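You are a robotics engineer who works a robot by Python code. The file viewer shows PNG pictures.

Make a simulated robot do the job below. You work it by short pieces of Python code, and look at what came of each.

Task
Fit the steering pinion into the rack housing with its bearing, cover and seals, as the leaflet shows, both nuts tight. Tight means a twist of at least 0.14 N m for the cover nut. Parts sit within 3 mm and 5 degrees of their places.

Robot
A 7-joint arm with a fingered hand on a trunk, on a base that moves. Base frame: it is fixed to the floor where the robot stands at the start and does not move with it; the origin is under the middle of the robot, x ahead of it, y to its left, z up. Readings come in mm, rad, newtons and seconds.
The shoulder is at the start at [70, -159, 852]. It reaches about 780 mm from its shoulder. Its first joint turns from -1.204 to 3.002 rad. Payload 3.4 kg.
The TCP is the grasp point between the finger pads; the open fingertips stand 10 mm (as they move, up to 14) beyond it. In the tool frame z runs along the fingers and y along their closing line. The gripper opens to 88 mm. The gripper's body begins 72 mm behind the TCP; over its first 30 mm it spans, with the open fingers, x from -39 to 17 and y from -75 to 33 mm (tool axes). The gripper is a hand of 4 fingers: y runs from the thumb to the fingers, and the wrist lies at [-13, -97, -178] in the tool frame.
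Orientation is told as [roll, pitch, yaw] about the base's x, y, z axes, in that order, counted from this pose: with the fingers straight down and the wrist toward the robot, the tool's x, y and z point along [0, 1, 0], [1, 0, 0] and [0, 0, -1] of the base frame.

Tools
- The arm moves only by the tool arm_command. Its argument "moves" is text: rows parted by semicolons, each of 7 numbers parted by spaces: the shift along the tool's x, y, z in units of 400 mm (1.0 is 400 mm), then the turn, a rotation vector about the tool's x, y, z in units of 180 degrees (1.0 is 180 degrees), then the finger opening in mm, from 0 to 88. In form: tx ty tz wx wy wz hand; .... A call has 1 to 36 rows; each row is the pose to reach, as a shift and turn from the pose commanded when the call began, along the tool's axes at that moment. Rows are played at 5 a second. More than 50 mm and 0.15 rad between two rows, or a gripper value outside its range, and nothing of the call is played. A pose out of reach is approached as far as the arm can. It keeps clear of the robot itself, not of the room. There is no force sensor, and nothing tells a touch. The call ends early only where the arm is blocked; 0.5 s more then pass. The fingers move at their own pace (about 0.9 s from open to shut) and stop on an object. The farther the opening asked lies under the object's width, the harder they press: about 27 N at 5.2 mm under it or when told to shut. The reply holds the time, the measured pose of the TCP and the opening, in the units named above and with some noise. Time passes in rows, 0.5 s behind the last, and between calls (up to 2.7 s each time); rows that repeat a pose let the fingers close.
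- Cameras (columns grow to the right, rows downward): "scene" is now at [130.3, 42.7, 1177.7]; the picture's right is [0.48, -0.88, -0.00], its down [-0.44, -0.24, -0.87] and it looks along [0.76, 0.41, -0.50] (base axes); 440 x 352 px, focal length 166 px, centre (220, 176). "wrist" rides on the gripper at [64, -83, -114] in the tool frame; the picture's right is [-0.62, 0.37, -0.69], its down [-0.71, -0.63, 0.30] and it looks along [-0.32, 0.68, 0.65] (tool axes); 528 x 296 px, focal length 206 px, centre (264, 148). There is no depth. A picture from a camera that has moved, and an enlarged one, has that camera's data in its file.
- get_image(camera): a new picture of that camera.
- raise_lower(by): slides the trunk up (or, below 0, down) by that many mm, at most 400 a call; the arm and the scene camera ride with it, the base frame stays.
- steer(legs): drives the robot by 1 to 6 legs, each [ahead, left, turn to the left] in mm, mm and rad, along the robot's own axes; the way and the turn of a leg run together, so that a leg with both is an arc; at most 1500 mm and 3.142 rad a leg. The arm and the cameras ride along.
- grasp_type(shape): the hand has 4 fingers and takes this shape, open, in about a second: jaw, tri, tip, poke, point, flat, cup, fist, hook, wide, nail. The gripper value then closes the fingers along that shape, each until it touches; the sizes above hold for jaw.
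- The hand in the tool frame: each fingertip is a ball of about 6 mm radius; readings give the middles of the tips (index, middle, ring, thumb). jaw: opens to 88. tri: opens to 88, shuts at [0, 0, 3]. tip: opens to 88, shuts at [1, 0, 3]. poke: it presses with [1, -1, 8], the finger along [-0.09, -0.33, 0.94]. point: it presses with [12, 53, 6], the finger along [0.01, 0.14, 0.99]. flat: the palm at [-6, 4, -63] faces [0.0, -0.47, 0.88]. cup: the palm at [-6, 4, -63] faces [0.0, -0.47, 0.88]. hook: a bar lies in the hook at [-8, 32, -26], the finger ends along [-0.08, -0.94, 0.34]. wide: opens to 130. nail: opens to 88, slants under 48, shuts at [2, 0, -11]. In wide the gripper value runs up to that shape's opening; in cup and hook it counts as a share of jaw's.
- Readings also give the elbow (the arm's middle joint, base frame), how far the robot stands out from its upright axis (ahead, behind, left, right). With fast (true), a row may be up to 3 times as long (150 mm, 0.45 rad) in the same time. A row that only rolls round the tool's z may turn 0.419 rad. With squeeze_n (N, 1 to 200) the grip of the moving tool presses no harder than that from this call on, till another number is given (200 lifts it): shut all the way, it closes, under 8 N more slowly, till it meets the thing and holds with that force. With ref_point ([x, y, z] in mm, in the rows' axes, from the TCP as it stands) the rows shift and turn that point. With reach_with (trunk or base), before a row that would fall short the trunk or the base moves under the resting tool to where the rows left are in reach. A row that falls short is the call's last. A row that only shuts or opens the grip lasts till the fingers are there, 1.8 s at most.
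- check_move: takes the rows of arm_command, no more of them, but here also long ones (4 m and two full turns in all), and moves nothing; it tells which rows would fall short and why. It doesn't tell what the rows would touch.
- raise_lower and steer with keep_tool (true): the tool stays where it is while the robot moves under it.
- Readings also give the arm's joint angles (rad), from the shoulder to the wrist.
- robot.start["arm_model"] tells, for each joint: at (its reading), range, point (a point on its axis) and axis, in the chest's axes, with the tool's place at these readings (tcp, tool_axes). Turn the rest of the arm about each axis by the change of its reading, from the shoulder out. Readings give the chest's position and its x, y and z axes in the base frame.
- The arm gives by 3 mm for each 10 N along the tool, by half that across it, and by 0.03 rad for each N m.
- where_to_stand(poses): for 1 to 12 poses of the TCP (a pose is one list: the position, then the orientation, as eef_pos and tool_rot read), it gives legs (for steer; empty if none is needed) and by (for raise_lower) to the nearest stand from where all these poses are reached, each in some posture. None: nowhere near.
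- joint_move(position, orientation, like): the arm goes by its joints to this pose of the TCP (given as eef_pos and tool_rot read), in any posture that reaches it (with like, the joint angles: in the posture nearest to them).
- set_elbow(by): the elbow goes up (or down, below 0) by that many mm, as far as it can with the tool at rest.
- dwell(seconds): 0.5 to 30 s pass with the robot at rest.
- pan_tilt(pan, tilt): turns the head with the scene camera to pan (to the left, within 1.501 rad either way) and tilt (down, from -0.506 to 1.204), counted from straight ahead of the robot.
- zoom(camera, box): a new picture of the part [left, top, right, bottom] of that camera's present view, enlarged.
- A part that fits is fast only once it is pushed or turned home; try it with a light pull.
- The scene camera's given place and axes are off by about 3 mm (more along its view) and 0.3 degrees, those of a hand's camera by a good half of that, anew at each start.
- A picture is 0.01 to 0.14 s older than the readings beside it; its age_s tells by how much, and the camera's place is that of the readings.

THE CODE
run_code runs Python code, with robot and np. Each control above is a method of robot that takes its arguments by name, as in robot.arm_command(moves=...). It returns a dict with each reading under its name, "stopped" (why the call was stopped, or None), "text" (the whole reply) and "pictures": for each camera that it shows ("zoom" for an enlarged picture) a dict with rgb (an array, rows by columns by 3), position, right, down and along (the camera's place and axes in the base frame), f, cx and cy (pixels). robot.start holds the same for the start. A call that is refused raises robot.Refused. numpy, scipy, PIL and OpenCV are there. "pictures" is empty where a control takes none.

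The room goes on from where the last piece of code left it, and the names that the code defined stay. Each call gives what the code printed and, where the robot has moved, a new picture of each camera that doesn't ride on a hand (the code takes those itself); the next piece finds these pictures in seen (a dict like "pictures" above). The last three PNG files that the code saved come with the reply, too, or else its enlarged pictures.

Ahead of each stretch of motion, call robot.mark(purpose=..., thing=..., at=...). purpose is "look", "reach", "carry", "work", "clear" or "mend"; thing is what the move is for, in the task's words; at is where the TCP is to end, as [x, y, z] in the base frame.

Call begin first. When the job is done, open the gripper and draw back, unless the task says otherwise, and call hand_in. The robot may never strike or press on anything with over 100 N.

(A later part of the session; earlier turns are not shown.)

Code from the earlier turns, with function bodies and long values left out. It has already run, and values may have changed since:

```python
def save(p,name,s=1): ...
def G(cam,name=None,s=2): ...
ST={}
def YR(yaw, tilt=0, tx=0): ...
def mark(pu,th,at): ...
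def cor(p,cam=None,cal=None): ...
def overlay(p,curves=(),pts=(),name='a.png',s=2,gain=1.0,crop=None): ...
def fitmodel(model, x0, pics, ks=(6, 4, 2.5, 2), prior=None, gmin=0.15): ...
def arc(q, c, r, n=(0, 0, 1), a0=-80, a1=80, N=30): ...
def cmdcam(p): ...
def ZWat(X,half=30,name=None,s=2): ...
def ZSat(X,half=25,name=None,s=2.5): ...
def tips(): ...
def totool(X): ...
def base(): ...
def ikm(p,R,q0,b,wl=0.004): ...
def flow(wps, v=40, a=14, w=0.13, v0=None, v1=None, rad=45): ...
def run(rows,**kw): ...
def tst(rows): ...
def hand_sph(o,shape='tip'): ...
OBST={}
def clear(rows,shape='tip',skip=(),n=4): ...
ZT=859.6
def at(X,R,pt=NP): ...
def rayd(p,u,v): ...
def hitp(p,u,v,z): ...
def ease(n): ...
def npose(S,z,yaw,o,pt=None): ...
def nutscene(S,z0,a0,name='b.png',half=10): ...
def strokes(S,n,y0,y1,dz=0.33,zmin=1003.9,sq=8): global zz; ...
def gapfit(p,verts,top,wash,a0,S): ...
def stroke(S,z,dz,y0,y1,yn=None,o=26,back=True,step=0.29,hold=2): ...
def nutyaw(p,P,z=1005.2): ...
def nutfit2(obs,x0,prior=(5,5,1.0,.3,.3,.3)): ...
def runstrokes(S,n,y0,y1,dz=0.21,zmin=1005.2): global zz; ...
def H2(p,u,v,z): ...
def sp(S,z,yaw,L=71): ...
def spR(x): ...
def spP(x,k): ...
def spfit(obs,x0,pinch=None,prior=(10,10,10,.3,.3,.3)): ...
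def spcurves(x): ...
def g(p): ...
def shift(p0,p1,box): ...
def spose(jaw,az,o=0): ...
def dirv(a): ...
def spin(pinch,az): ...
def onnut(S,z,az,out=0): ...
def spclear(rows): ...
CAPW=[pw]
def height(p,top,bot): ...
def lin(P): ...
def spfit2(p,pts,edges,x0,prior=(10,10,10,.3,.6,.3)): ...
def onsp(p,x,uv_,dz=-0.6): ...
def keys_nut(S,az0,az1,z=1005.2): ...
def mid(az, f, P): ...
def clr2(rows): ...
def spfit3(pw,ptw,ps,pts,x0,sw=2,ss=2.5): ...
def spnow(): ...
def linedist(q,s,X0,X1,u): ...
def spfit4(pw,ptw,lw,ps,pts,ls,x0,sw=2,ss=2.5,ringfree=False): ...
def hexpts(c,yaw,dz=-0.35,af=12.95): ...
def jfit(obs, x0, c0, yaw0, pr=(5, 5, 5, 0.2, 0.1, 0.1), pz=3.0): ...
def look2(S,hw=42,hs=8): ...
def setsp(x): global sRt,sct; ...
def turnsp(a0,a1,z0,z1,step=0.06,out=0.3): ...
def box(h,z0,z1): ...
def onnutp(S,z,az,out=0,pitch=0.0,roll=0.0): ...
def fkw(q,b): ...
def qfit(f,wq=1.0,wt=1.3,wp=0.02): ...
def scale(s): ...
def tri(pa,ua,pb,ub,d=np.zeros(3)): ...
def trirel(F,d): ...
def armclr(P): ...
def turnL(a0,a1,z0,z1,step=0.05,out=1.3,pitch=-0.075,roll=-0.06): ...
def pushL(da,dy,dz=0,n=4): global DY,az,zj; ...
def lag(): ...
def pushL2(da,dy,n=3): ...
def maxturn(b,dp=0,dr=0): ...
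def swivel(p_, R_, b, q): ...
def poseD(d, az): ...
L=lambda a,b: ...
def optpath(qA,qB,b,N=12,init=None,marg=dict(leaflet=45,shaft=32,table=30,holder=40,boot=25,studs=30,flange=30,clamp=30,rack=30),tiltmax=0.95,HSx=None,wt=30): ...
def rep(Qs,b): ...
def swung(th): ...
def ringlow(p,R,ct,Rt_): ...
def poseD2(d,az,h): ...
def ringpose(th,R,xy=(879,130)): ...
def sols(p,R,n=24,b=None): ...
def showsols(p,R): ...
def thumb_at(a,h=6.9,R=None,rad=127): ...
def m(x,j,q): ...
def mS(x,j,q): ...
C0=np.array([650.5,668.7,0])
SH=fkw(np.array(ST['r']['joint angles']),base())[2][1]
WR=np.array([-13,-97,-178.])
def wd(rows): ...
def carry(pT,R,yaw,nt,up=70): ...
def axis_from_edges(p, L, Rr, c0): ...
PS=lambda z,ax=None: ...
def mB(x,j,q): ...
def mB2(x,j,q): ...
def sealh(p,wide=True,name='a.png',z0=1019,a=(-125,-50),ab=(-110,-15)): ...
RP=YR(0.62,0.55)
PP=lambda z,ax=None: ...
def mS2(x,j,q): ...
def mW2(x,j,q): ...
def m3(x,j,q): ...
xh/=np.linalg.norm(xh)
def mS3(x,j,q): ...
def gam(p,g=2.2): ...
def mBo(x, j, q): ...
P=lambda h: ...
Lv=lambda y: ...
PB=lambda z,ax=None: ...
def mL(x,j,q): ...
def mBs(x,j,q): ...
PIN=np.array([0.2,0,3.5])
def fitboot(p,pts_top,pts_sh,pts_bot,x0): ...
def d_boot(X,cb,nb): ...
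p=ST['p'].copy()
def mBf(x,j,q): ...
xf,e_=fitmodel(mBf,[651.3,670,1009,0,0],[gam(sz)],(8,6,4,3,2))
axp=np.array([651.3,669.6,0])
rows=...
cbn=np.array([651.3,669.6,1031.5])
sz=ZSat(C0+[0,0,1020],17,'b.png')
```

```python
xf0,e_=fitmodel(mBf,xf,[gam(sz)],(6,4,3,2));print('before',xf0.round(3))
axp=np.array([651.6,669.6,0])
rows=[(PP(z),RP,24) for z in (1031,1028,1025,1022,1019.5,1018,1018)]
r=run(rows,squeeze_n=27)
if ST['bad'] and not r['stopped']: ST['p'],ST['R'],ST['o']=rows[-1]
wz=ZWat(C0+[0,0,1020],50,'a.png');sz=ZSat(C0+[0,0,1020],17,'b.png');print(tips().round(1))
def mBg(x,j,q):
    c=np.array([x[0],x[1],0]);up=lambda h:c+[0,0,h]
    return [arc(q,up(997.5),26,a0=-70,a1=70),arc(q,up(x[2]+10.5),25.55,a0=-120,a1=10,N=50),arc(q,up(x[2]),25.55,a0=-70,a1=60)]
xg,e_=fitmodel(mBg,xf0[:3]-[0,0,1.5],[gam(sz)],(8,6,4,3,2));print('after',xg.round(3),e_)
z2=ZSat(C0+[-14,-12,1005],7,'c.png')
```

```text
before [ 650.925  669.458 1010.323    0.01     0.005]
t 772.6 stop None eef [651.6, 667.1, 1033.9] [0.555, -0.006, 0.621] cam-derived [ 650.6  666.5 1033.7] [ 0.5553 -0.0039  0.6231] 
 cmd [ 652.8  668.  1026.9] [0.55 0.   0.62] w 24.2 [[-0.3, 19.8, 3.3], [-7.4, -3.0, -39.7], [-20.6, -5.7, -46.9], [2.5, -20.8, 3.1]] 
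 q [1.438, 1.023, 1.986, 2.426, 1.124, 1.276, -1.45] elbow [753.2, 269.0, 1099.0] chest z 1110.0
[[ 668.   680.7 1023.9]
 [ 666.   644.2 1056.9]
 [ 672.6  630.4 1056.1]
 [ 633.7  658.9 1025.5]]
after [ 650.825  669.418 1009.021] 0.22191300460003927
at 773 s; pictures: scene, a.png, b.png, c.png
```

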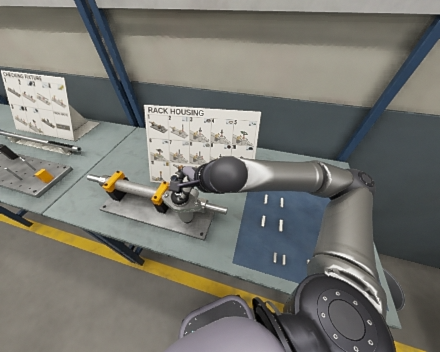

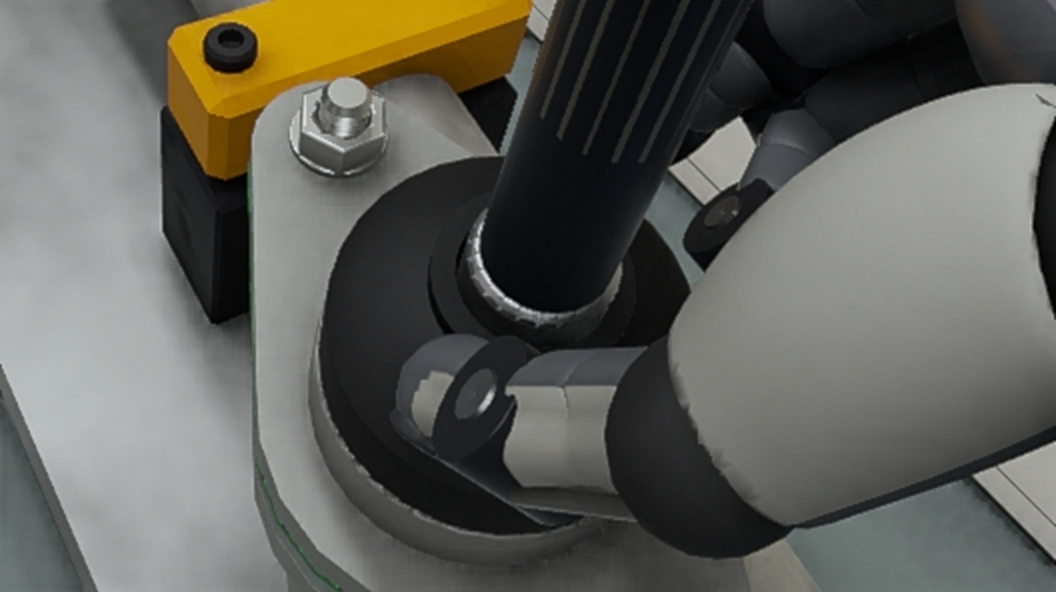

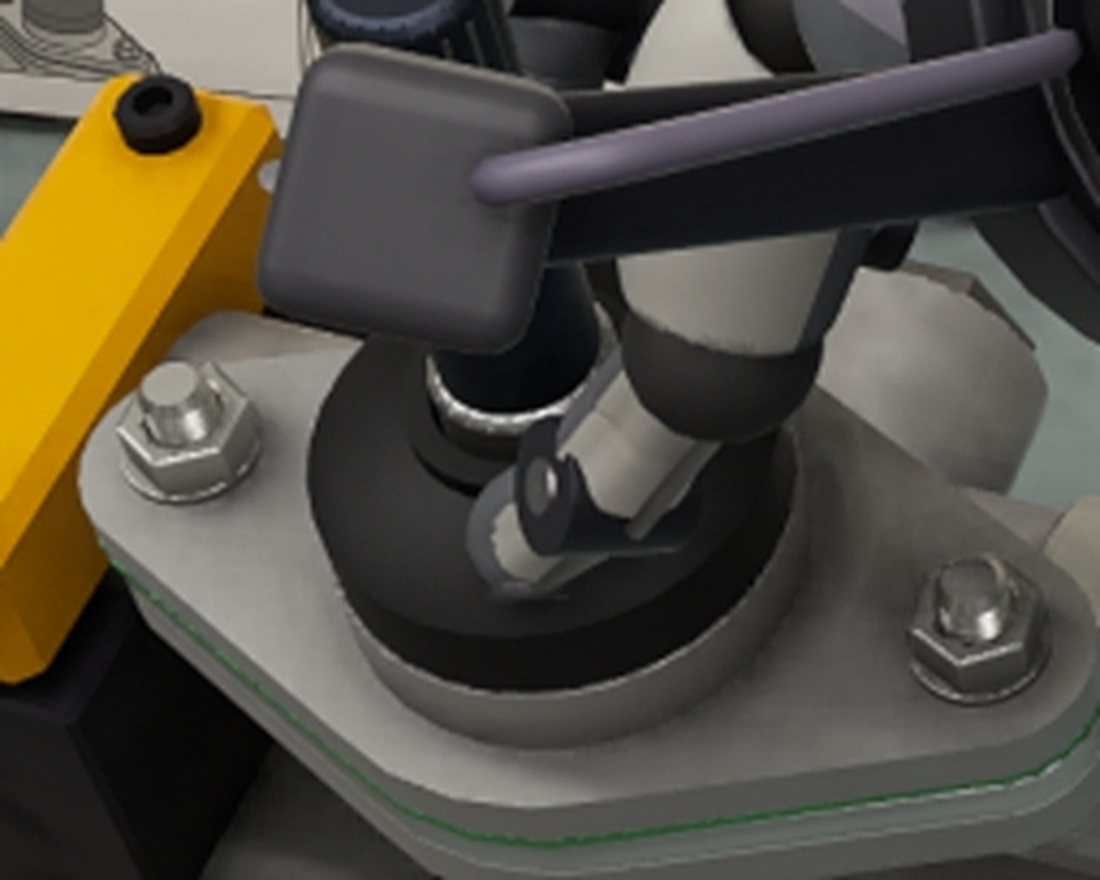

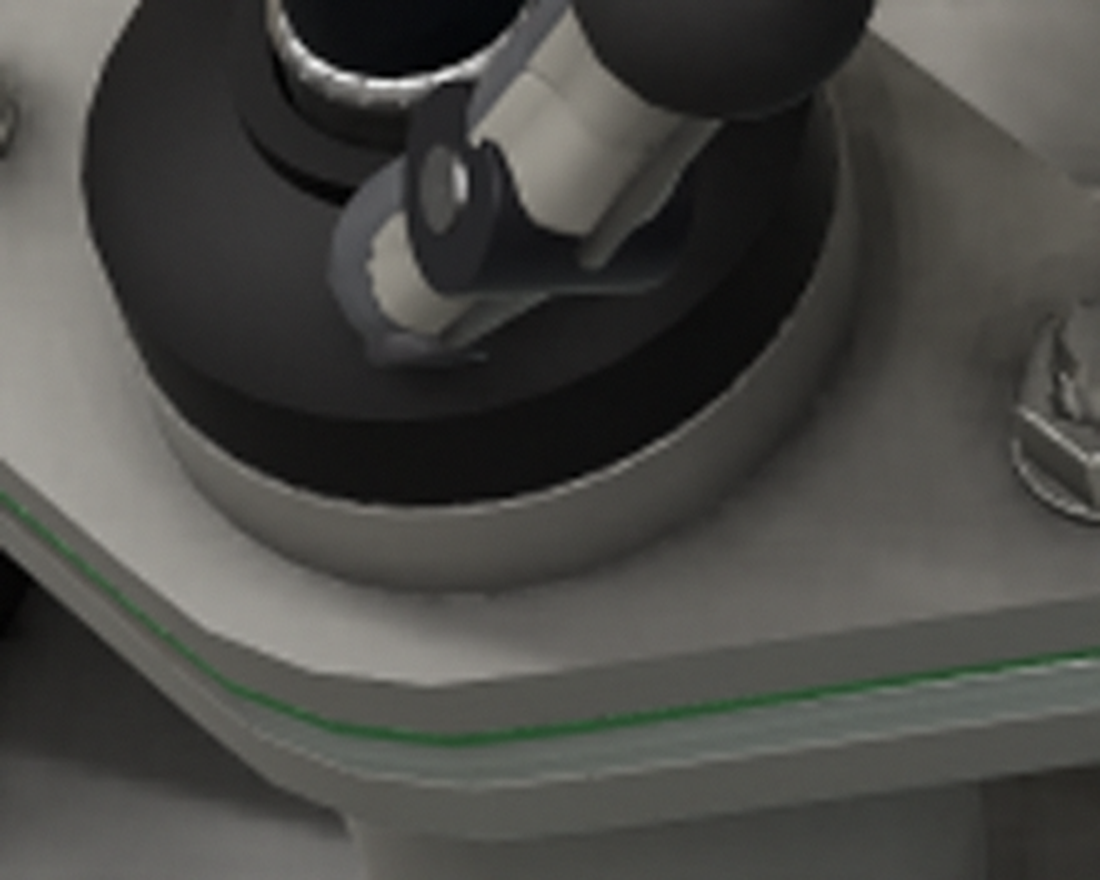

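```python
rows=[(PP(1025),RP,24),(PP(1033),RP,28),(PP(1040,axp-4*xh),RP,33),(PP(1047,axp-17*xh+[2,1,0]),RP,36),(PP(1053,axp-32*xh+[10,4,0]),RP,36)]
print(clear(rows[1:],'tip',n=3,skip=('boot',)),wd(rows),tst(rows))
mark('clear','dust boot',rows[-1][0])
r=run(rows,squeeze_n=27)
sz=ZSat(C0+[0,0,1020],17,'b.png')
xf1,e_=fitmodel(mBf,xf,[gam(sz)],(6,4,3,2));print('after release',xf1.round(3),e_)
z2=ZSat(C0+[-14,-12,1005],7,'c.png')
print(len(CAPW),CAPW[0]['position'],CAPW[0]['rgb'].shape);save(CAPW[0],'a.png',2)
```

```text
[(2.5, 'shaft', 'ttip', 0), (40.4, 'studs', 'ttip', 2), (43.4, 'flange', 'itip', 0)] 256 every row is in reach
t 774.2 stop None eef [681.7, 648.5, 1061.5] [0.552, 0.0, 0.619] cam-derived [ 681.5  648.5 1062.4] [0.549  0.0007 0.621 ] 
 cmd [ 681.4  645.9 1061.9] [0.55 0.   0.62] w 35.8 [[-0.1, 24.2, 3.8], [-7.4, -3.0, -39.7], [-20.6, -5.7, -46.9], [0.0, -23.7, 1.9]] 
 q [1.487, 1.122, 2.058, 2.372, 1.295, 1.262, -1.597] elbow [745.4, 246.0, 1108.8] chest z 1109.4
after release [ 650.894  669.638 1008.482    0.013    0.013] 0.06768689328794095
1 [ 780.12014889  374.70786894 1119.95099346] (296, 528, 3)
at 774 s; pictures: scene, b.png, c.png, a.png
```

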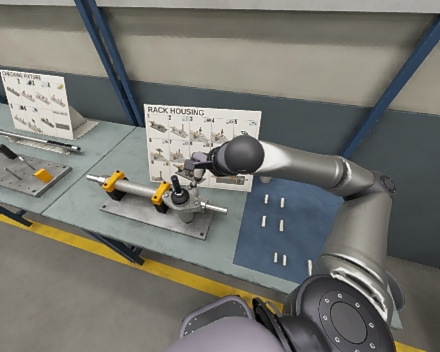

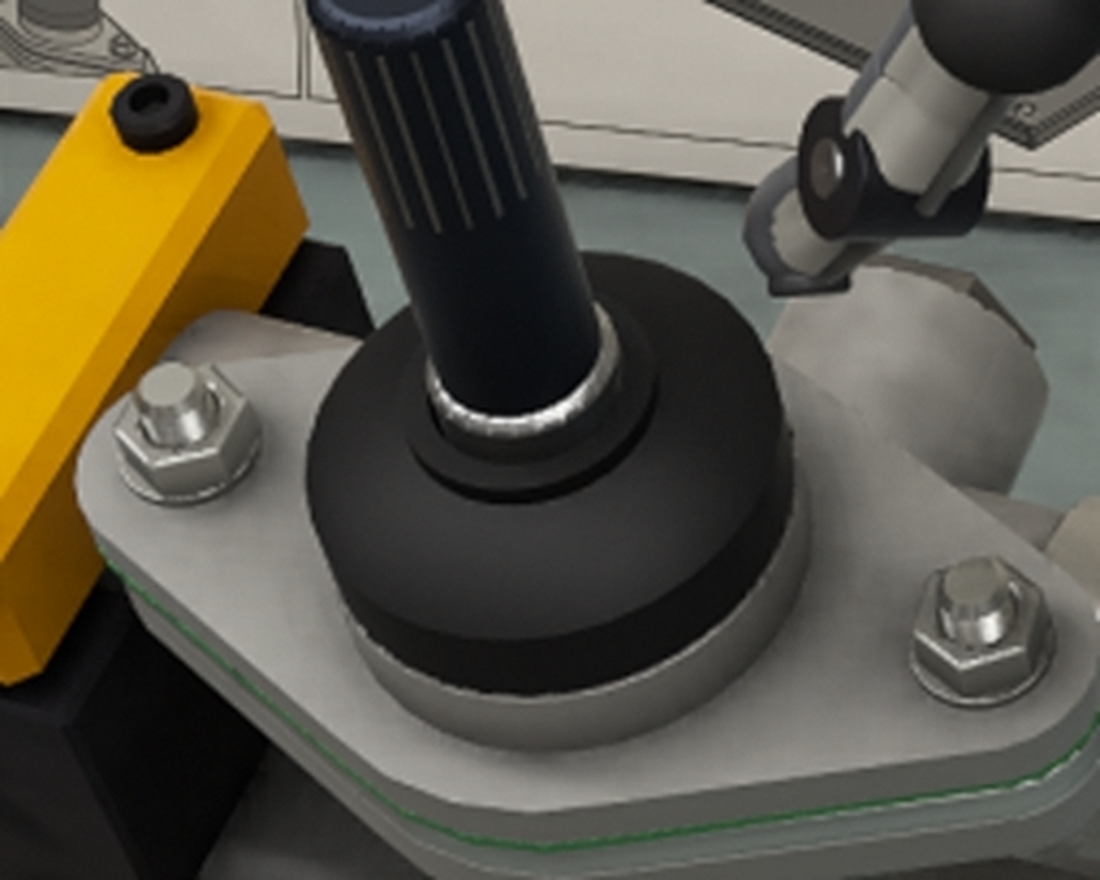

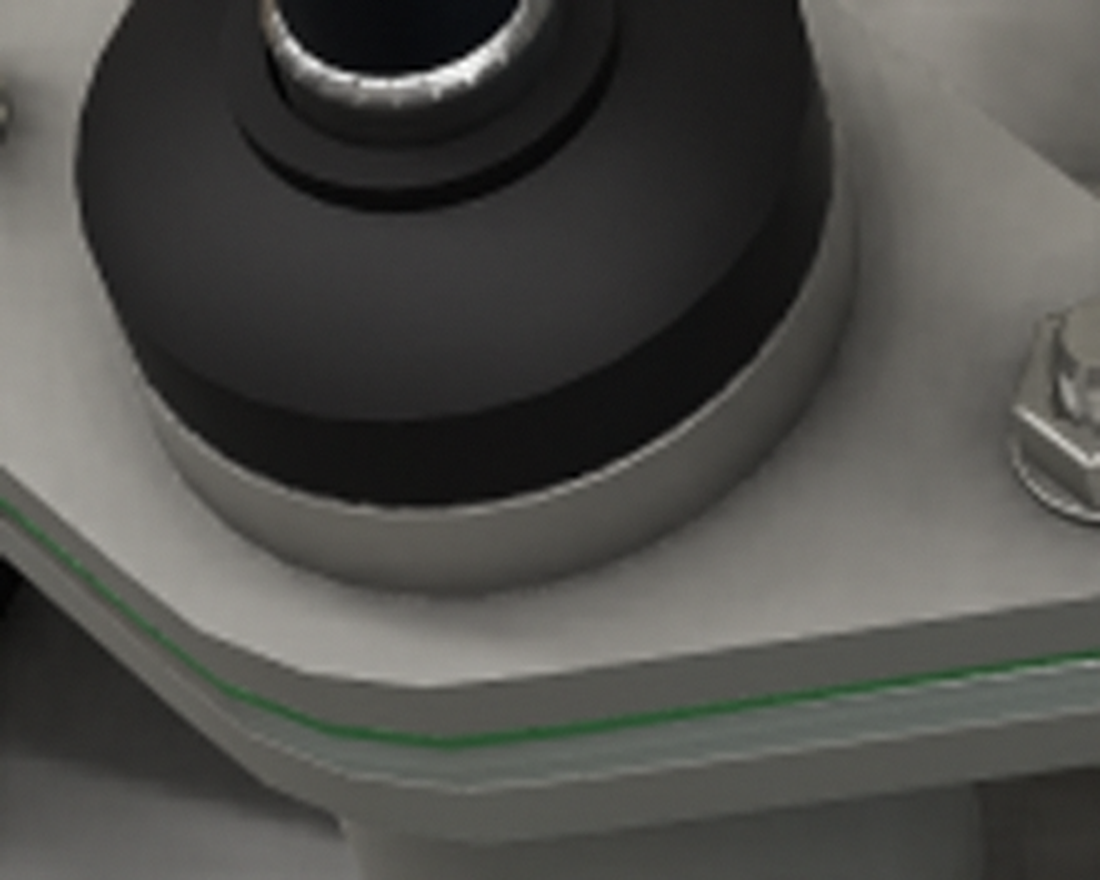

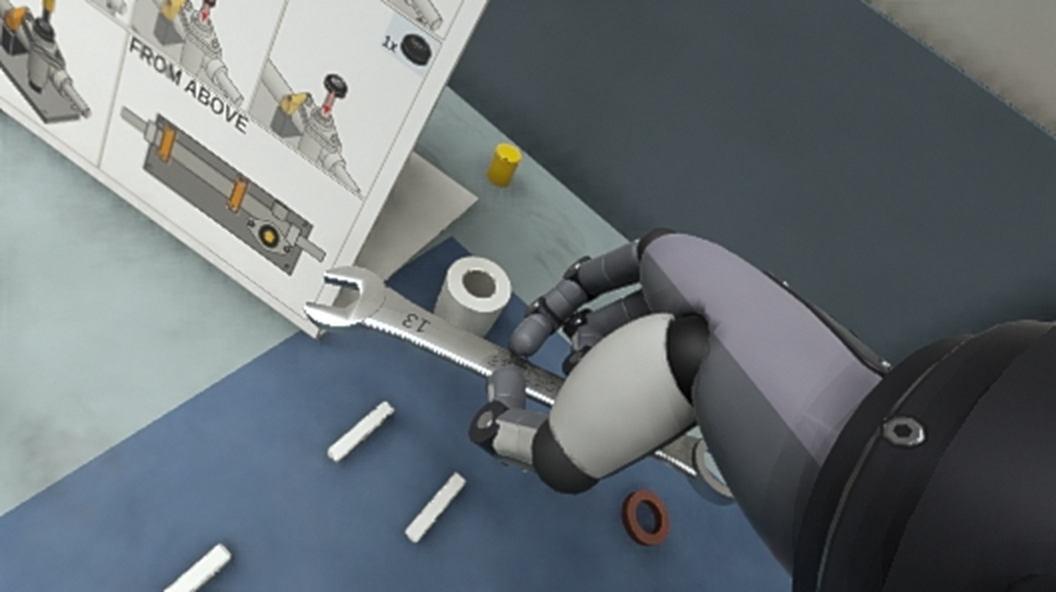

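```python
cw_=CAPW[0]
for nm,u_,z in [('cap foot',(500,177),ZT),('cap top',(507,152),ZT+30),('prop corner',(477,200),ZT),('prop side',(395,273),ZT),('table back',(450,88),ZT),('table back',(630,243),ZT),('holder top',(478,283),905),('BR',(320,337),ZT)]: print(nm,hitp(cw_,*u_,z).round(1))
CP0=hitp(cw_,500,177,ZT)
pc=hitp(cw_,477,200,ZT)
e1=np.array([-88,416,0.])/np.hypot(88,416);eb=np.array([e1[1],-e1[0],0])
o_=np.array([849,486,ZT]);print('cap: along',(CP0-o_)@e1,'behind',(CP0-o_)@eb,'prop',(pc-o_)@e1,(pc-o_)@eb)
def d_prop(X):
    # wedge behind the leaflet, from its foot line to the back corner, up to 0.6 of its height
    s_=(X-o_)@e1;bb=(X-o_)@eb;h=X[:,2]-ZT;L=(pc-o_)@eb+4
    A=np.array([L,0]);B=np.array([0.65*148,0.65*265]);t=np.clip((np.c_[bb,h]-A)@(B-A)/((B-A)@(B-A)),0,1);d2=np.linalg.norm(np.c_[bb,h]-A-t[:,None]*(B-A),axis=1)
    return np.hypot(d2,np.maximum(0,-s_))
OBST['prop']=d_prop;OBST.pop('boot',None)
b=base();q0=np.array(ST['r']['joint angles'])
for yaw,tilt,tx in [(0.0,0.55,0),(0.3,0.55,0),(0.62,0.55,0),(0.3,0.3,0),(0.62,0.3,0),(0.9,0.3,0),(0.62,0,0),(1.0,0,0),(0.3,0.75,0),(0.0,0.75,0)]:
    R=YR(yaw,tilt,tx);p=at(CP0+[0,0,20],R,PIN);q,e1_,e2_,P=ikm(p,R,np.array([2.0,1.2,1.0,1.2,1.5,0.8,-2.0]),b)
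    print(yaw,tilt,'wr',P[5].round(),round(np.linalg.norm(P[5]-P[1])),'err',round(e1_,1),q.round(2),'el',P[3].round(),armclr(P)[1],[(c[0],c[1],c[2]) for c in clear([(p,R,34)],'tip',n=3,skip=('table',))])
```

```text
cap foot [1077.2  540.5  859.6]
cap top [1075.4  543.   889.6]
prop corner [1032.   528.3  859.6]
prop side [918.5 502.6 859.6]
table back [1127.1  670.5  859.6]
table back [1144.2  404.8  859.6]
holder top [934.  445.6 905. ]
BR [848.9 488.2 859.6]
cap: along 6.10100606998227 behind 234.55734144349356 prop 3.4880329898154323 187.7472576811698
0.0 0.55 wr [ 980.  435. 1028.] 516 err 0.0 [ 1.7   1.02  1.05  1.11  1.61  0.43 -2.07] el [ 754.  271. 1117.] 81.0 [(12.6, 'wall', 'iprox'), (15.8, 'prop', 'cam'), (29.2, 'leaflet', 'cam')]
0.3 0.55 wr [1016.  411. 1028.] 547 err 0.0 [ 1.38  0.97  1.59  0.83  2.02  0.66 -2.95] el [ 755.  285. 1077.] 117.0 [(7.4, 'wall', 'ringp'), (17.7, 'prop', 'cam'), (31.0, 'leaflet', 'cam')]
0.62 0.55 wr [1016.  417. 1036.] 546 err 7.5 [ 1.12  0.91  2.2   0.83  1.57  0.87 -3.  ] el [ 750.  292. 1043.] 111.0 [(-7.6, 'wall', 'palm'), (23.9, 'prop', 'ttip'), (48.6, 'leaflet', 'cam')]
0.3 0.3 wr [1004.  449. 1049.] 539 err 0.0 [ 1.65  0.92  1.16  0.91  1.87  0.62 -2.72] el [ 759.  300. 1113.] 76.0 [(10.8, 'wall', 'iprox'), (12.6, 'prop', 'cam'), (28.3, 'leaflet', 'cam')]
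0.62 0.3 wr [1009.  443. 1049.] 543 err 4.4 [ 1.31  0.93  1.84  0.87  1.57  0.81 -3.  ] el [ 756.  296. 1069.] 84.0 [(0.6, 'wall', 'ringp'), (11.8, 'prop', 'cam'), (27.5, 'leaflet', 'cam')]
0.9 0.3 wr [ 996.  450. 1050.] 531 err 10.5 [ 1.4   0.98  1.65  0.98  1.57  0.73 -3.  ] el [ 756.  284. 1082.] 71.0 [(-5.8, 'wall', 'palm'), (27.0, 'prop', 'cam'), (40.6, 'leaflet', 'cam')]
0.62 0 wr [1001.  476. 1060.] 541 err 0.8 [ 1.54  0.88  1.42  0.89  1.57  0.77 -3.  ] el [ 761.  312. 1100.] 51.0 [(-9.0, 'prop', 'cam'), (11.9, 'wall', 'ringp'), (14.7, 'leaflet', 'wrist')]
1.0 0 wr [ 976.  472. 1049.] 517 err 7.6 [ 1.73  0.94  1.05  1.1   1.57  0.53 -3.  ] el [ 758.  291. 1126.] 43.0 [(-6.6, 'prop', 'cam'), (11.9, 'wall', 'ringp'), (20.3, 'leaflet', 'cam')]
0.3 0.75 wr [1020.  387. 1005.] 552 err 0.7 [ 0.95  0.85  2.57  0.76  1.6   0.87 -3.  ] el [ 742.  294. 1014.] 139.0 [(5.3, 'wall', 'ringp'), (22.0, 'prop', 'ttip'), (45.7, 'leaflet', 'cam')]
0.0 0.75 wr [ 980.  408. 1004.] 516 err 0.0 [ 1.55  1.09  1.22  1.11  1.86  0.29 -2.29] el [ 749.  253. 1096.] 108.0 [(10.4, 'prop', 'cam'), (12.9, 'wall', 'iprox'), (27.6, 'leaflet', 'cam')]
at 774 s; pictures: none, as the robot has not moved
```

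```python
CP0=np.array([1076.5,541.3,ZT]);res=[]
for yaw in np.arange(-0.9,0.41,0.1):
  for tilt in np.arange(0.4,1.21,0.1):
    for tx in (-0.4,-0.2,0,0.2,0.4):
        R=YR(yaw,tilt,tx);p=at(CP0+[0,0,20],R,PIN)
        cl=clear([(p,R,32)],'tip',n=9);d={c[1]:c[0] for c in cl}
        sc=min(d['wall'],d['leaflet'],d['prop'],d['table']+12,d['holder'])
        res.append((sc,round(yaw,1),round(tilt,1),tx,d['wall'],d['leaflet'],d['prop'],d['table'],d['holder'],round(np.linalg.norm(p+R@WR-SH))))
res.sort(reverse=True)
for r_ in res[:8]: print(np.round(r_,1))
print()
for r_ in [r_ for r_ in res if r_[3]==0][:10]: print(np.round(r_,1))
```

```text
[ 19.4  -0.6   0.8   0.4  19.4  43.1  23.1   8.9  41.2 510. ]
[ 19.1  -0.4   0.8   0.2  19.1  32.6  19.7  11.8  35.8 502. ]
[ 18.9  -0.6   0.9   0.4  20.   39.8  20.6   6.9  29.4 505. ]
[ 18.7  -0.6   0.7   0.4  18.7  39.1  24.8   8.4  53.3 517. ]
[ 18.1  -0.4   0.7   0.2  18.4  31.8  18.1  11.5  47.  507. ]
[ 18.   -0.6   0.6   0.4  18.   30.   24.5   7.9  65.4 526. ]
[ 17.3  -0.7   0.8   0.4  23.   33.8  17.3   8.9  36.5 501. ]
[ 17.2  -0.6   0.5   0.4  17.2  21.4  26.5   7.5  77.6 537. ]

[ 15.   -0.    1.1   0.   15.   50.7  16.5   5.6  25.2 526. ]
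[ 14.9  -0.    1.    0.   14.9  41.6  17.3   9.3  29.4 522. ]
[ 14.8  -0.    0.9   0.   14.8  33.9  14.9  12.9  34.2 519. ]
[ 14.5  -0.1   0.6   0.   16.4  28.5  14.5  14.9  49.4 507. ]
[ 14.2  -0.    0.5   0.   14.2  29.9  16.7  14.9  61.  517. ]
[ 14.   -0.    1.2   0.   15.1  60.2  15.6   2.   22.4 531. ]
[ 14.   -0.    0.4   0.   14.   15.5  16.4  15.   68.4 519. ]
[ 13.8  -0.    0.6   0.   14.4  27.8  13.8  14.9  53.7 516. ]
[ 12.9   0.1   0.4   0.   12.9  27.7  16.5  15.   71.1 525. ]
[ 12.8   0.1   0.5   0.   12.8  28.7  15.5  14.9  65.  525. ]
at 774 s; pictures: none, as the robot has not moved
```

```python
RC_=YR(-0.05,0.8);PIN=np.array([0.1,0,3.5]);xc=dirv(-0.05+np.pi/2)
pG=at(CP0+[0,0,20],RC_,PIN);pH=pG-48*xc+[-4,0,14]
rows=flow([([790,510,1045],YR(0.38,0.62),34),([900,425,1000],YR(0.12,0.72),34),([1035,430,930],RC_,34),(pH,RC_,34)],v=40,a=12,w=0.13,rad=70)
more=[(pG-24*xc+[-2,0,5],RC_,34),(pG,RC_,34)]
print(len(rows),wd(rows),tst(rows+more));print(clear(rows,'tip',n=6));print(clear(more,'tip',n=5))
```

```text
17 258 every row is in reach
[(24.1, 'wall', 'iprox', 16), (28.8, 'table', 'itip', 16), (33.2, 'prop', 'ttip', 16), (33.5, 'shaft', 'ttip', 0), (40.7, 'leaflet', 'cam', 16), (42.2, 'studs', 'ttip', 0)]
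[(7.4, 'prop', 'cam', 1), (14.8, 'table', 'itip', 1), (14.8, 'wall', 'iprox', 1), (26.1, 'leaflet', 'cam', 1), (36.3, 'holder', 'wrist', 1)]
at 774 s; pictures: scene
```

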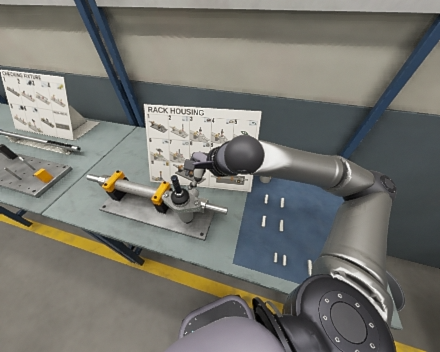

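```python
o1,d1=rayd(cw_,413,152);t_=((o_+3.5*e1-o1)@e1)/(d1@e1);X=o1+t_*d1;print('prop edge point: behind',((X-o_)@eb).round(1),'height',(X[2]-ZT).round(1))
mark('reach','yellow cap',pG)
r=run(rows)
w=cmdcam(G('wrist','w.png'));wz=ZWat(CP0+[0,0,18],40,'a.png');s=G('scene');sz=ZSat(np.array([1030,490,930.]),30,'b.png')
```

```text
prop edge point: behind 66.5 height 114.5
t 778.1 stop None eef [1070.5, 490.0, 896.5] [0.795, -0.002, -0.046] cam-derived [1070.2  490.7  895.4] [ 0.7941 -0.0008 -0.0444] 
 cmd [1070.   490.8  896. ] [ 0.8   0.   -0.05] w 35.2 [[0.1, 24.4, 3.6], [-7.4, -3.0, -39.7], [-20.6, -5.7, -46.9], [0.0, -23.7, 1.9]] 
 q [1.234, 1.276, 1.703, 1.262, 1.607, 0.384, -2.194] elbow [726.7, 200.7, 1074.2] chest z 1106.5
at 778 s; pictures: scene, w.png, a.png, b.png
```

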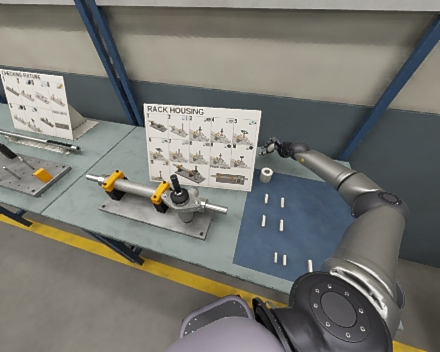

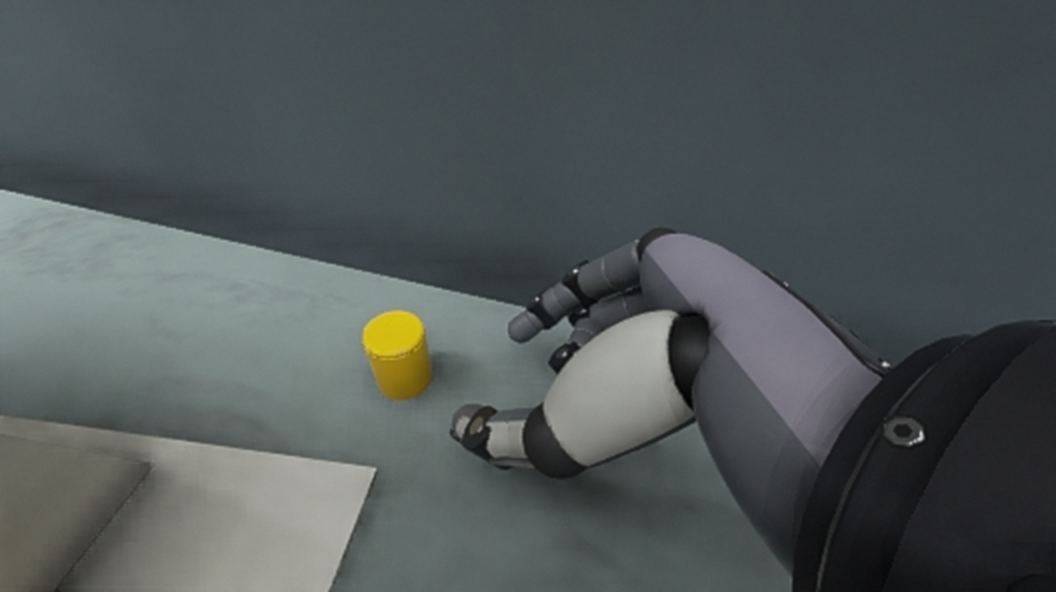

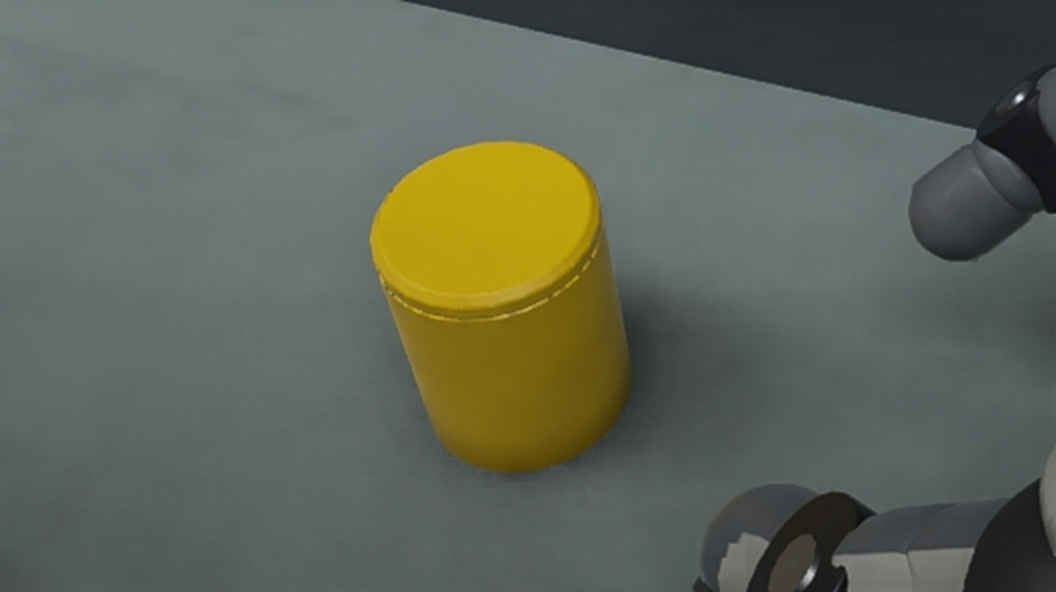

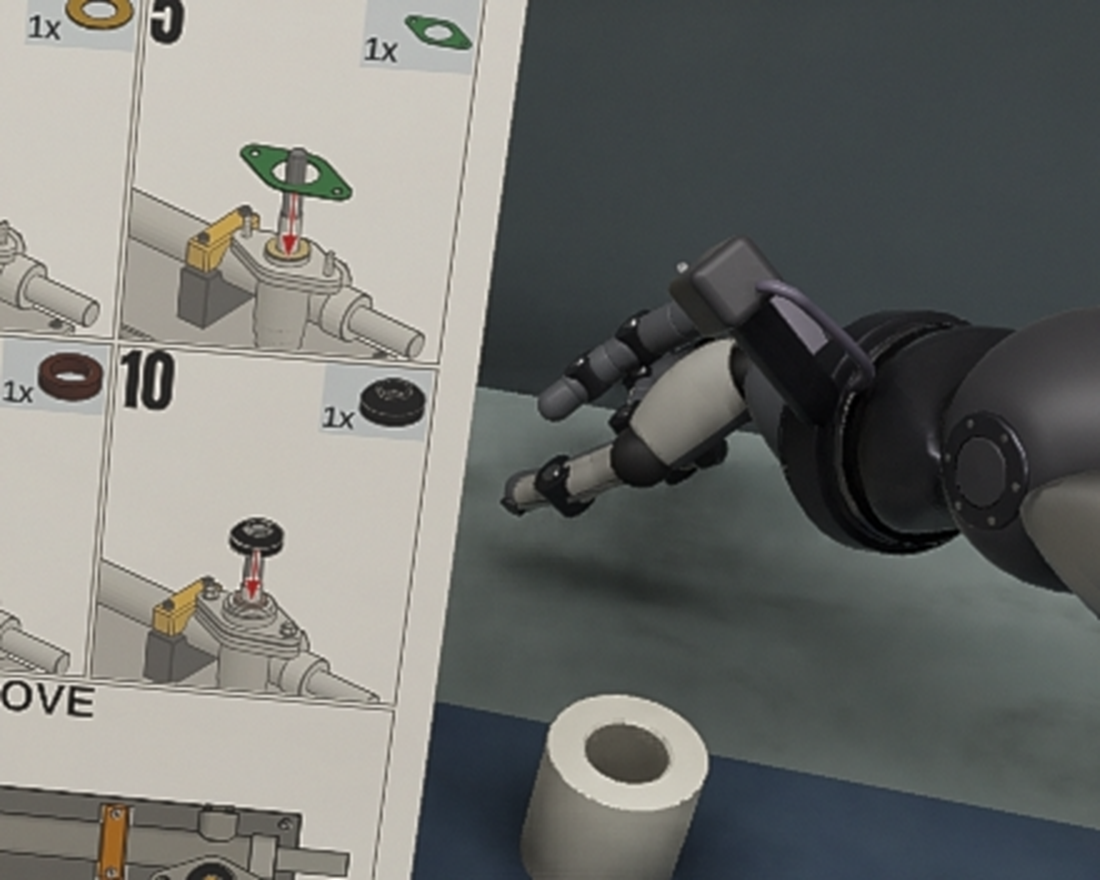

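```python
for nm,u_,z in [('plate corner',(376,468),ZT+3),('wedge corner',(150,463),ZT+3),('table back',(0,189),ZT),('table back',(520,307),ZT)]:
    X=hitp(w,*u_,z);print(nm,X.round(1),'along',((X-o_)@e1).round(1),'behind',((X-o_)@eb).round(1))
def sil(q,c,r_,h0,h1,n=np.array([0,0,1.])):
    v=q['position']-c;v=v-(v@n)*n;D=np.linalg.norm(v);v/=D;t=np.cross(n,v);a=np.arccos(r_/D);hs=np.linspace(h0,h1,14)[:,None]
    return [c+r_*(np.cos(a)*v+sg*np.sin(a)*t)+hs*n for sg in (1,-1)]
def mC(x,j,q):
    c=np.array([x[0],x[1],ZT]);return [arc(q,c,x[2],a0=-70,a1=70),arc(q,c+[0,0,x[3]-0.4],x[2]-0.25,a0=100,a1=260),arc(q,c+[0,0,x[3]-x[4]],x[2],a0=-60,a1=60)]+sil(q,c,x[2],2,x[3]-3)
c0=hitp(wz,487,220,ZT+30);print(c0.round(1),hitp(wz,530,393,ZT).round(1))
xc_,e_=fitmodel(mC,[c0[0],c0[1],11,30,2.5],[wz],(12,8,5,3,2));print(xc_.round(2),e_);overlay(wz,mC(xc_,0,cor(wz)),tips(),name='a.png')
```

```text
plate corner [1032.6  530.5  862.6] along 5.6 behind 188.8
wedge corner [1005.5  612.4  862.6] along 91.2 behind 179.3
table back [1118.6  901.7  859.6] along 350.9 behind 349.8
table back [1138.8  508.5  859.6] along -38.0 behind 288.2
[1076.9  544.6  889.6] [1074.5  543.2  859.6]
code357:4: RuntimeWarning: invalid value encountered in arccos
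  v=q['position']-c;v=v-(v@n)*n;D=np.linalg.norm(v);v/=D;t=np.cross(n,v);a=np.arccos(r_/D);hs=np.linspace(h0,h1,14)[:,None]
[1075.56  543.46   12.6    32.11    0.34] 0.23987169523131702
at 778 s; pictures: a.png
```

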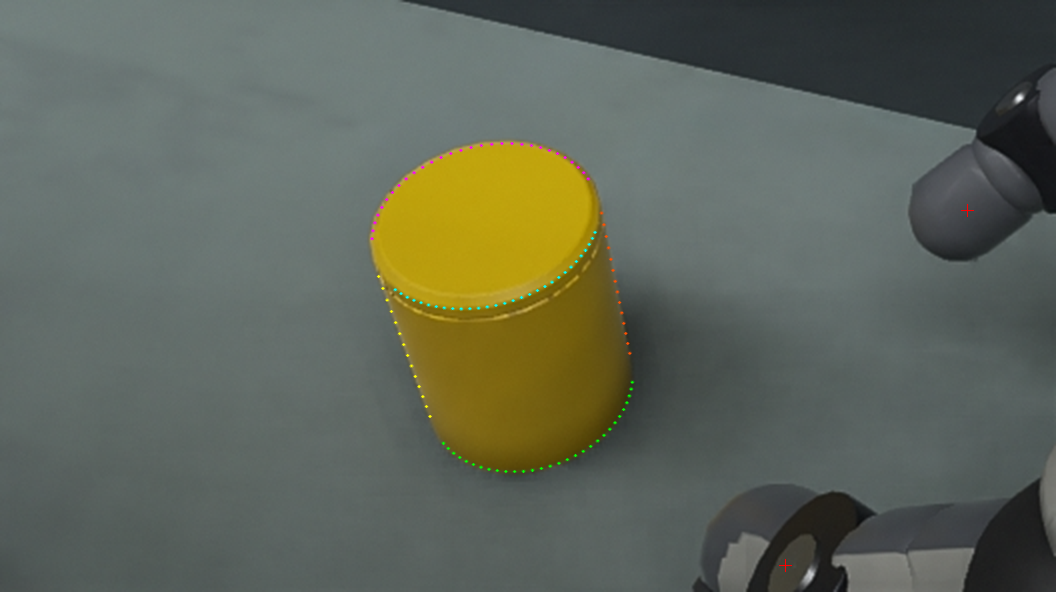

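```python
def d_prop(X):
    s_=(X-o_)@e1;bb=(X-o_)@eb;h=X[:,2]-ZT
    A=np.array([182.,0]);B=np.array([66.,118]);t=np.clip((np.c_[bb,h]-A)@(B-A)/((B-A)@(B-A)),0,1);d2=np.linalg.norm(np.c_[bb,h]-A-t[:,None]*(B-A),axis=1)
    return np.hypot(d2,np.maximum(0,80-s_))
OBST['prop']=d_prop
CP0=np.array([1075.6,543.5,ZT]);PIN=np.array([0.1,0,3.0])
P=lambda h,back=0:at(CP0+[0,0,h]-back*xc,RC_,PIN)
rows=[(P(29,38),RC_,37),(P(25,22),RC_,37),(P(23.3,9),RC_,37),(P(23,2),RC_,37),(P(23),RC_,37)]
print(tst(rows),clear(rows,'tip',n=5))
r=run(rows)
wz=ZWat(CP0+[0,0,18],45,'a.png')
xc2,e_=fitmodel(lambda x,j,q:[arc(q,np.array([x[0],x[1],ZT+32.1-0.4+x[2]]),12.35,a0=100,a1=260),arc(q,np.array([x[0],x[1],ZT+32.1-0.34+x[2]]),12.6,a0=-60,a1=60)]+sil(q,np.array([x[0],x[1],ZT]),12.6,14,29),[1075.6,543.5,0],[wz],(10,8,5,3,2));print(xc2.round(2),e_,((tips()[0]+tips()[3])/2).round(2))
```

```text
every row is in reach [(14.1, 'wall', 'iprox', 4), (17.5, 'table', 'itip', 4), (24.0, 'leaflet', 'cam', 3), (37.4, 'holder', 'wrist', 3), (68.5, 'prop', 'ttip', 4)]
t 780.2 stop None eef [1075.0, 542.2, 884.1] [0.795, -0.002, -0.046] cam-derived [1074.5  541.1  883.6] [ 0.7939 -0.     -0.0456] 
 cmd [1075.5  541.3  884.6] [ 0.8   0.   -0.05] w 36.5 [[0.0, 24.1, 3.6], [-7.4, -3.0, -39.7], [-20.6, -5.7, -46.9], [-0.4, -25.3, 1.8]] 
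 q [1.271, 1.131, 1.656, 1.178, 1.452, 0.374, -2.025] elbow [741.5, 243.4, 1066.0] chest z 1106.5
[1075.95  541.05    0.88] 0.23948039357027096 [1074.98  543.11  882.59]
at 780 s; pictures: scene, a.png
```

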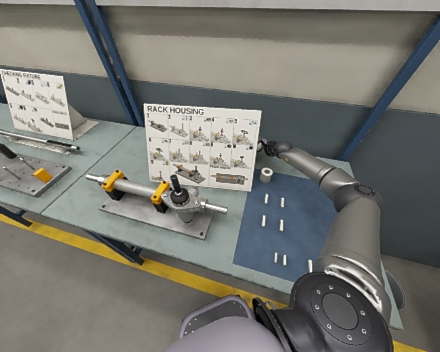

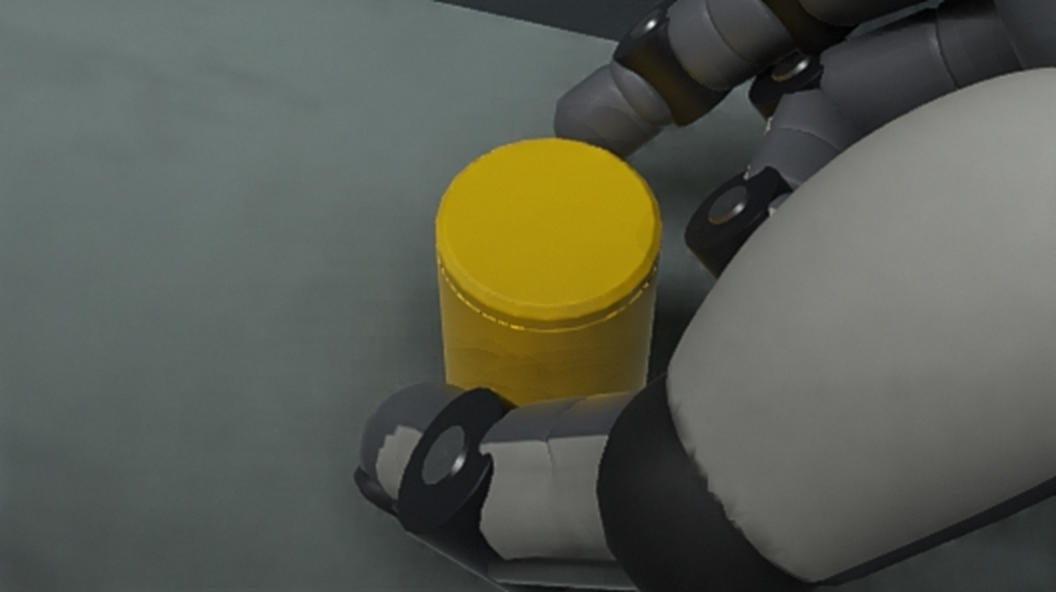

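```python
CP0=np.array([1076.2,541.3,ZT+0.8])
rows=[(P(23),RC_,37)]+[(P(23),RC_,0)]*5
r=run(rows,squeeze_n=4.5)
wz=ZWat(CP0+[0,0,18],45,'a.png')
up=[(P(27),RC_,0),(P(35,2),RC_,0),(P(46,8),RC_,0)]
print(clear([(p_,R_,22) for p_,R_,o in up],'tip',n=3))
mark('carry','yellow cap',up[-1][0])
r=run(up,squeeze_n=4.5)
wz=ZWat(CP0+[0,0,41]-8*xc,45,'b.png')
```

```text
t 782.3 stop None eef [1075.9, 541.1, 885.2] [0.795, -0.002, -0.046] cam-derived [1075.5  540.   885.9] [ 0.7935 -0.0012 -0.0448] 
 cmd [1076.1  539.1  885.4] [ 0.8   0.   -0.05] w 18.3 [[0.1, 13.9, 3.5], [-6.9, -2.9, -45.9], [-20.9, -5.9, -51.6], [0.6, -18.5, 2.7]] 
 q [1.272, 1.133, 1.658, 1.176, 1.463, 0.375, -2.035] elbow [739.7, 238.9, 1066.4] chest z 1106.5
[(15.1, 'leaflet', 'cam', 2), (21.1, 'wall', 'iprox', 0), (22.3, 'table', 'itip', 0)]
t 783.5 stop None eef [1076.0, 531.8, 908.8] [0.801, 0.004, -0.048] cam-derived [1076.5  532.6  909.9] [ 0.8021  0.0036 -0.0462] 
 cmd [1075.7  531.1  908.4] [ 0.8   0.   -0.05] w 18.0 [[0.1, 13.9, 3.5], [-6.6, -1.4, -47.9], [-20.9, -5.3, -51.7], [-0.4, -18.4, 2.1]] 
 q [1.311, 1.173, 1.67, 1.21, 1.496, 0.424, -2.063] elbow [737.0, 230.5, 1076.1] chest z 1106.5
at 783 s; pictures: scene, a.png, b.png
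```

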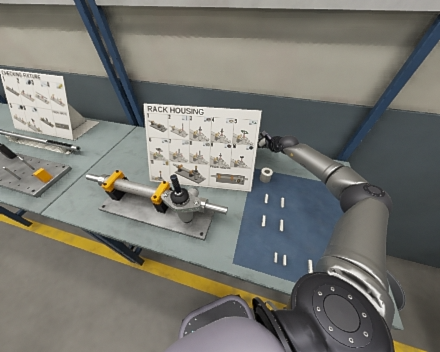

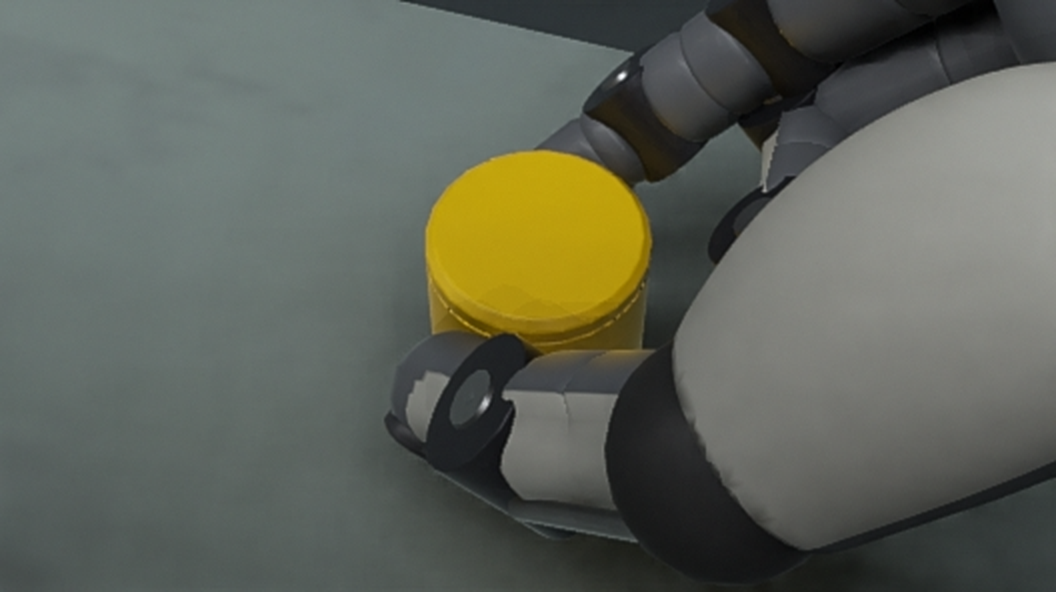

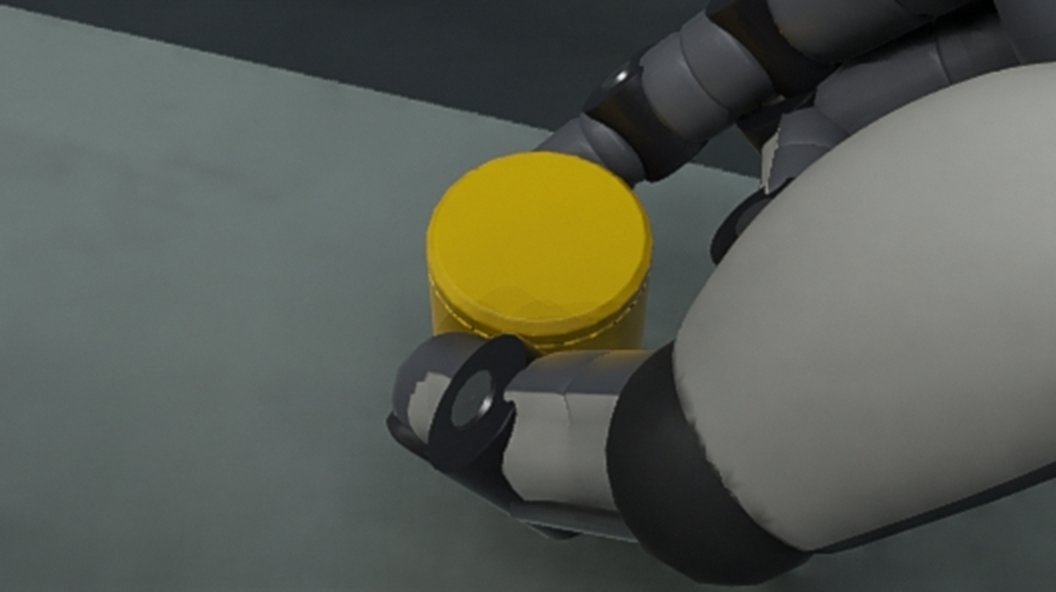

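```python
def mCt(x,j,q):
    n=np.array([x[3],x[4],1]);n/=np.linalg.norm(n);c=np.array(x[:3])
    return [arc(q,c-0.4*n,12.35,n,a0=95,a1=265,N=50),arc(q,c-0.34*n,12.6,n,a0=-70,a1=70)]+sil(q,c,12.6,-11,-3,n)
cpred=ST['p']+ST['R']@(PIN+[0,-2,0])+[0,0,9.1]
xt,e_=fitmodel(mCt,[*cpred,0,0],[wz],(10,8,5,3,2),prior=(5,5,3,.05,.05));print(cpred.round(2),xt.round(3),e_);overlay(wz,mCt(xt,0,cor(wz)),tips(),name='a.png')
cc_t=totool(xt[:3]);cn_t=np.array([0,0,1.])@ST['R'];print(cc_t.round(2))
for yaw in (1.1,1.3):
    RT=YR(yaw,0.8);pT=at(np.array([651,669.3,1098+32.1+12]),RT,cc_t)
    rows=flow([(ST['p']+[-15,-75,25],RC_,None),([915,415,1020],YR(0.2,0.8),None),([790,520,1125],YR(0.7,0.8),None),(pT+[38,-30,4],YR(yaw-0.08,0.8),None),(pT,RT,None)],v=40,a=12,w=0.13,rad=70)
    dn=[(pT-[0,0,k],RT,0) for k in (20,45)]
    print(yaw,len(rows),wd(rows),tst(rows+dn),clear([(p_,R_,22) for p_,R_,o in rows],'tip',n=5))
```

```text
[1073.8   533.41  915.5 ] [1076.011  531.846  913.441   -0.029   -0.017] 0.22461543111016452
[ 4.14  0.28 -2.95]
1.1 19 340 every row is in reach [(17.8, 'leaflet', 'cam', 0), (25.2, 'wall', 'iprox', 0), (31.2, 'shaft', 'ttip', 18), (45.4, 'table', 'itip', 0), (60.3, 'holder', 'wrist', 0)]
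1.3 19 349 every row is in reach [(17.8, 'leaflet', 'cam', 0), (25.2, 'wall', 'iprox', 0), (31.2, 'shaft', 'ttip', 18), (45.4, 'table', 'itip', 0), (60.3, 'holder', 'wrist', 0)]
at 783 s; pictures: scene, a.png
```

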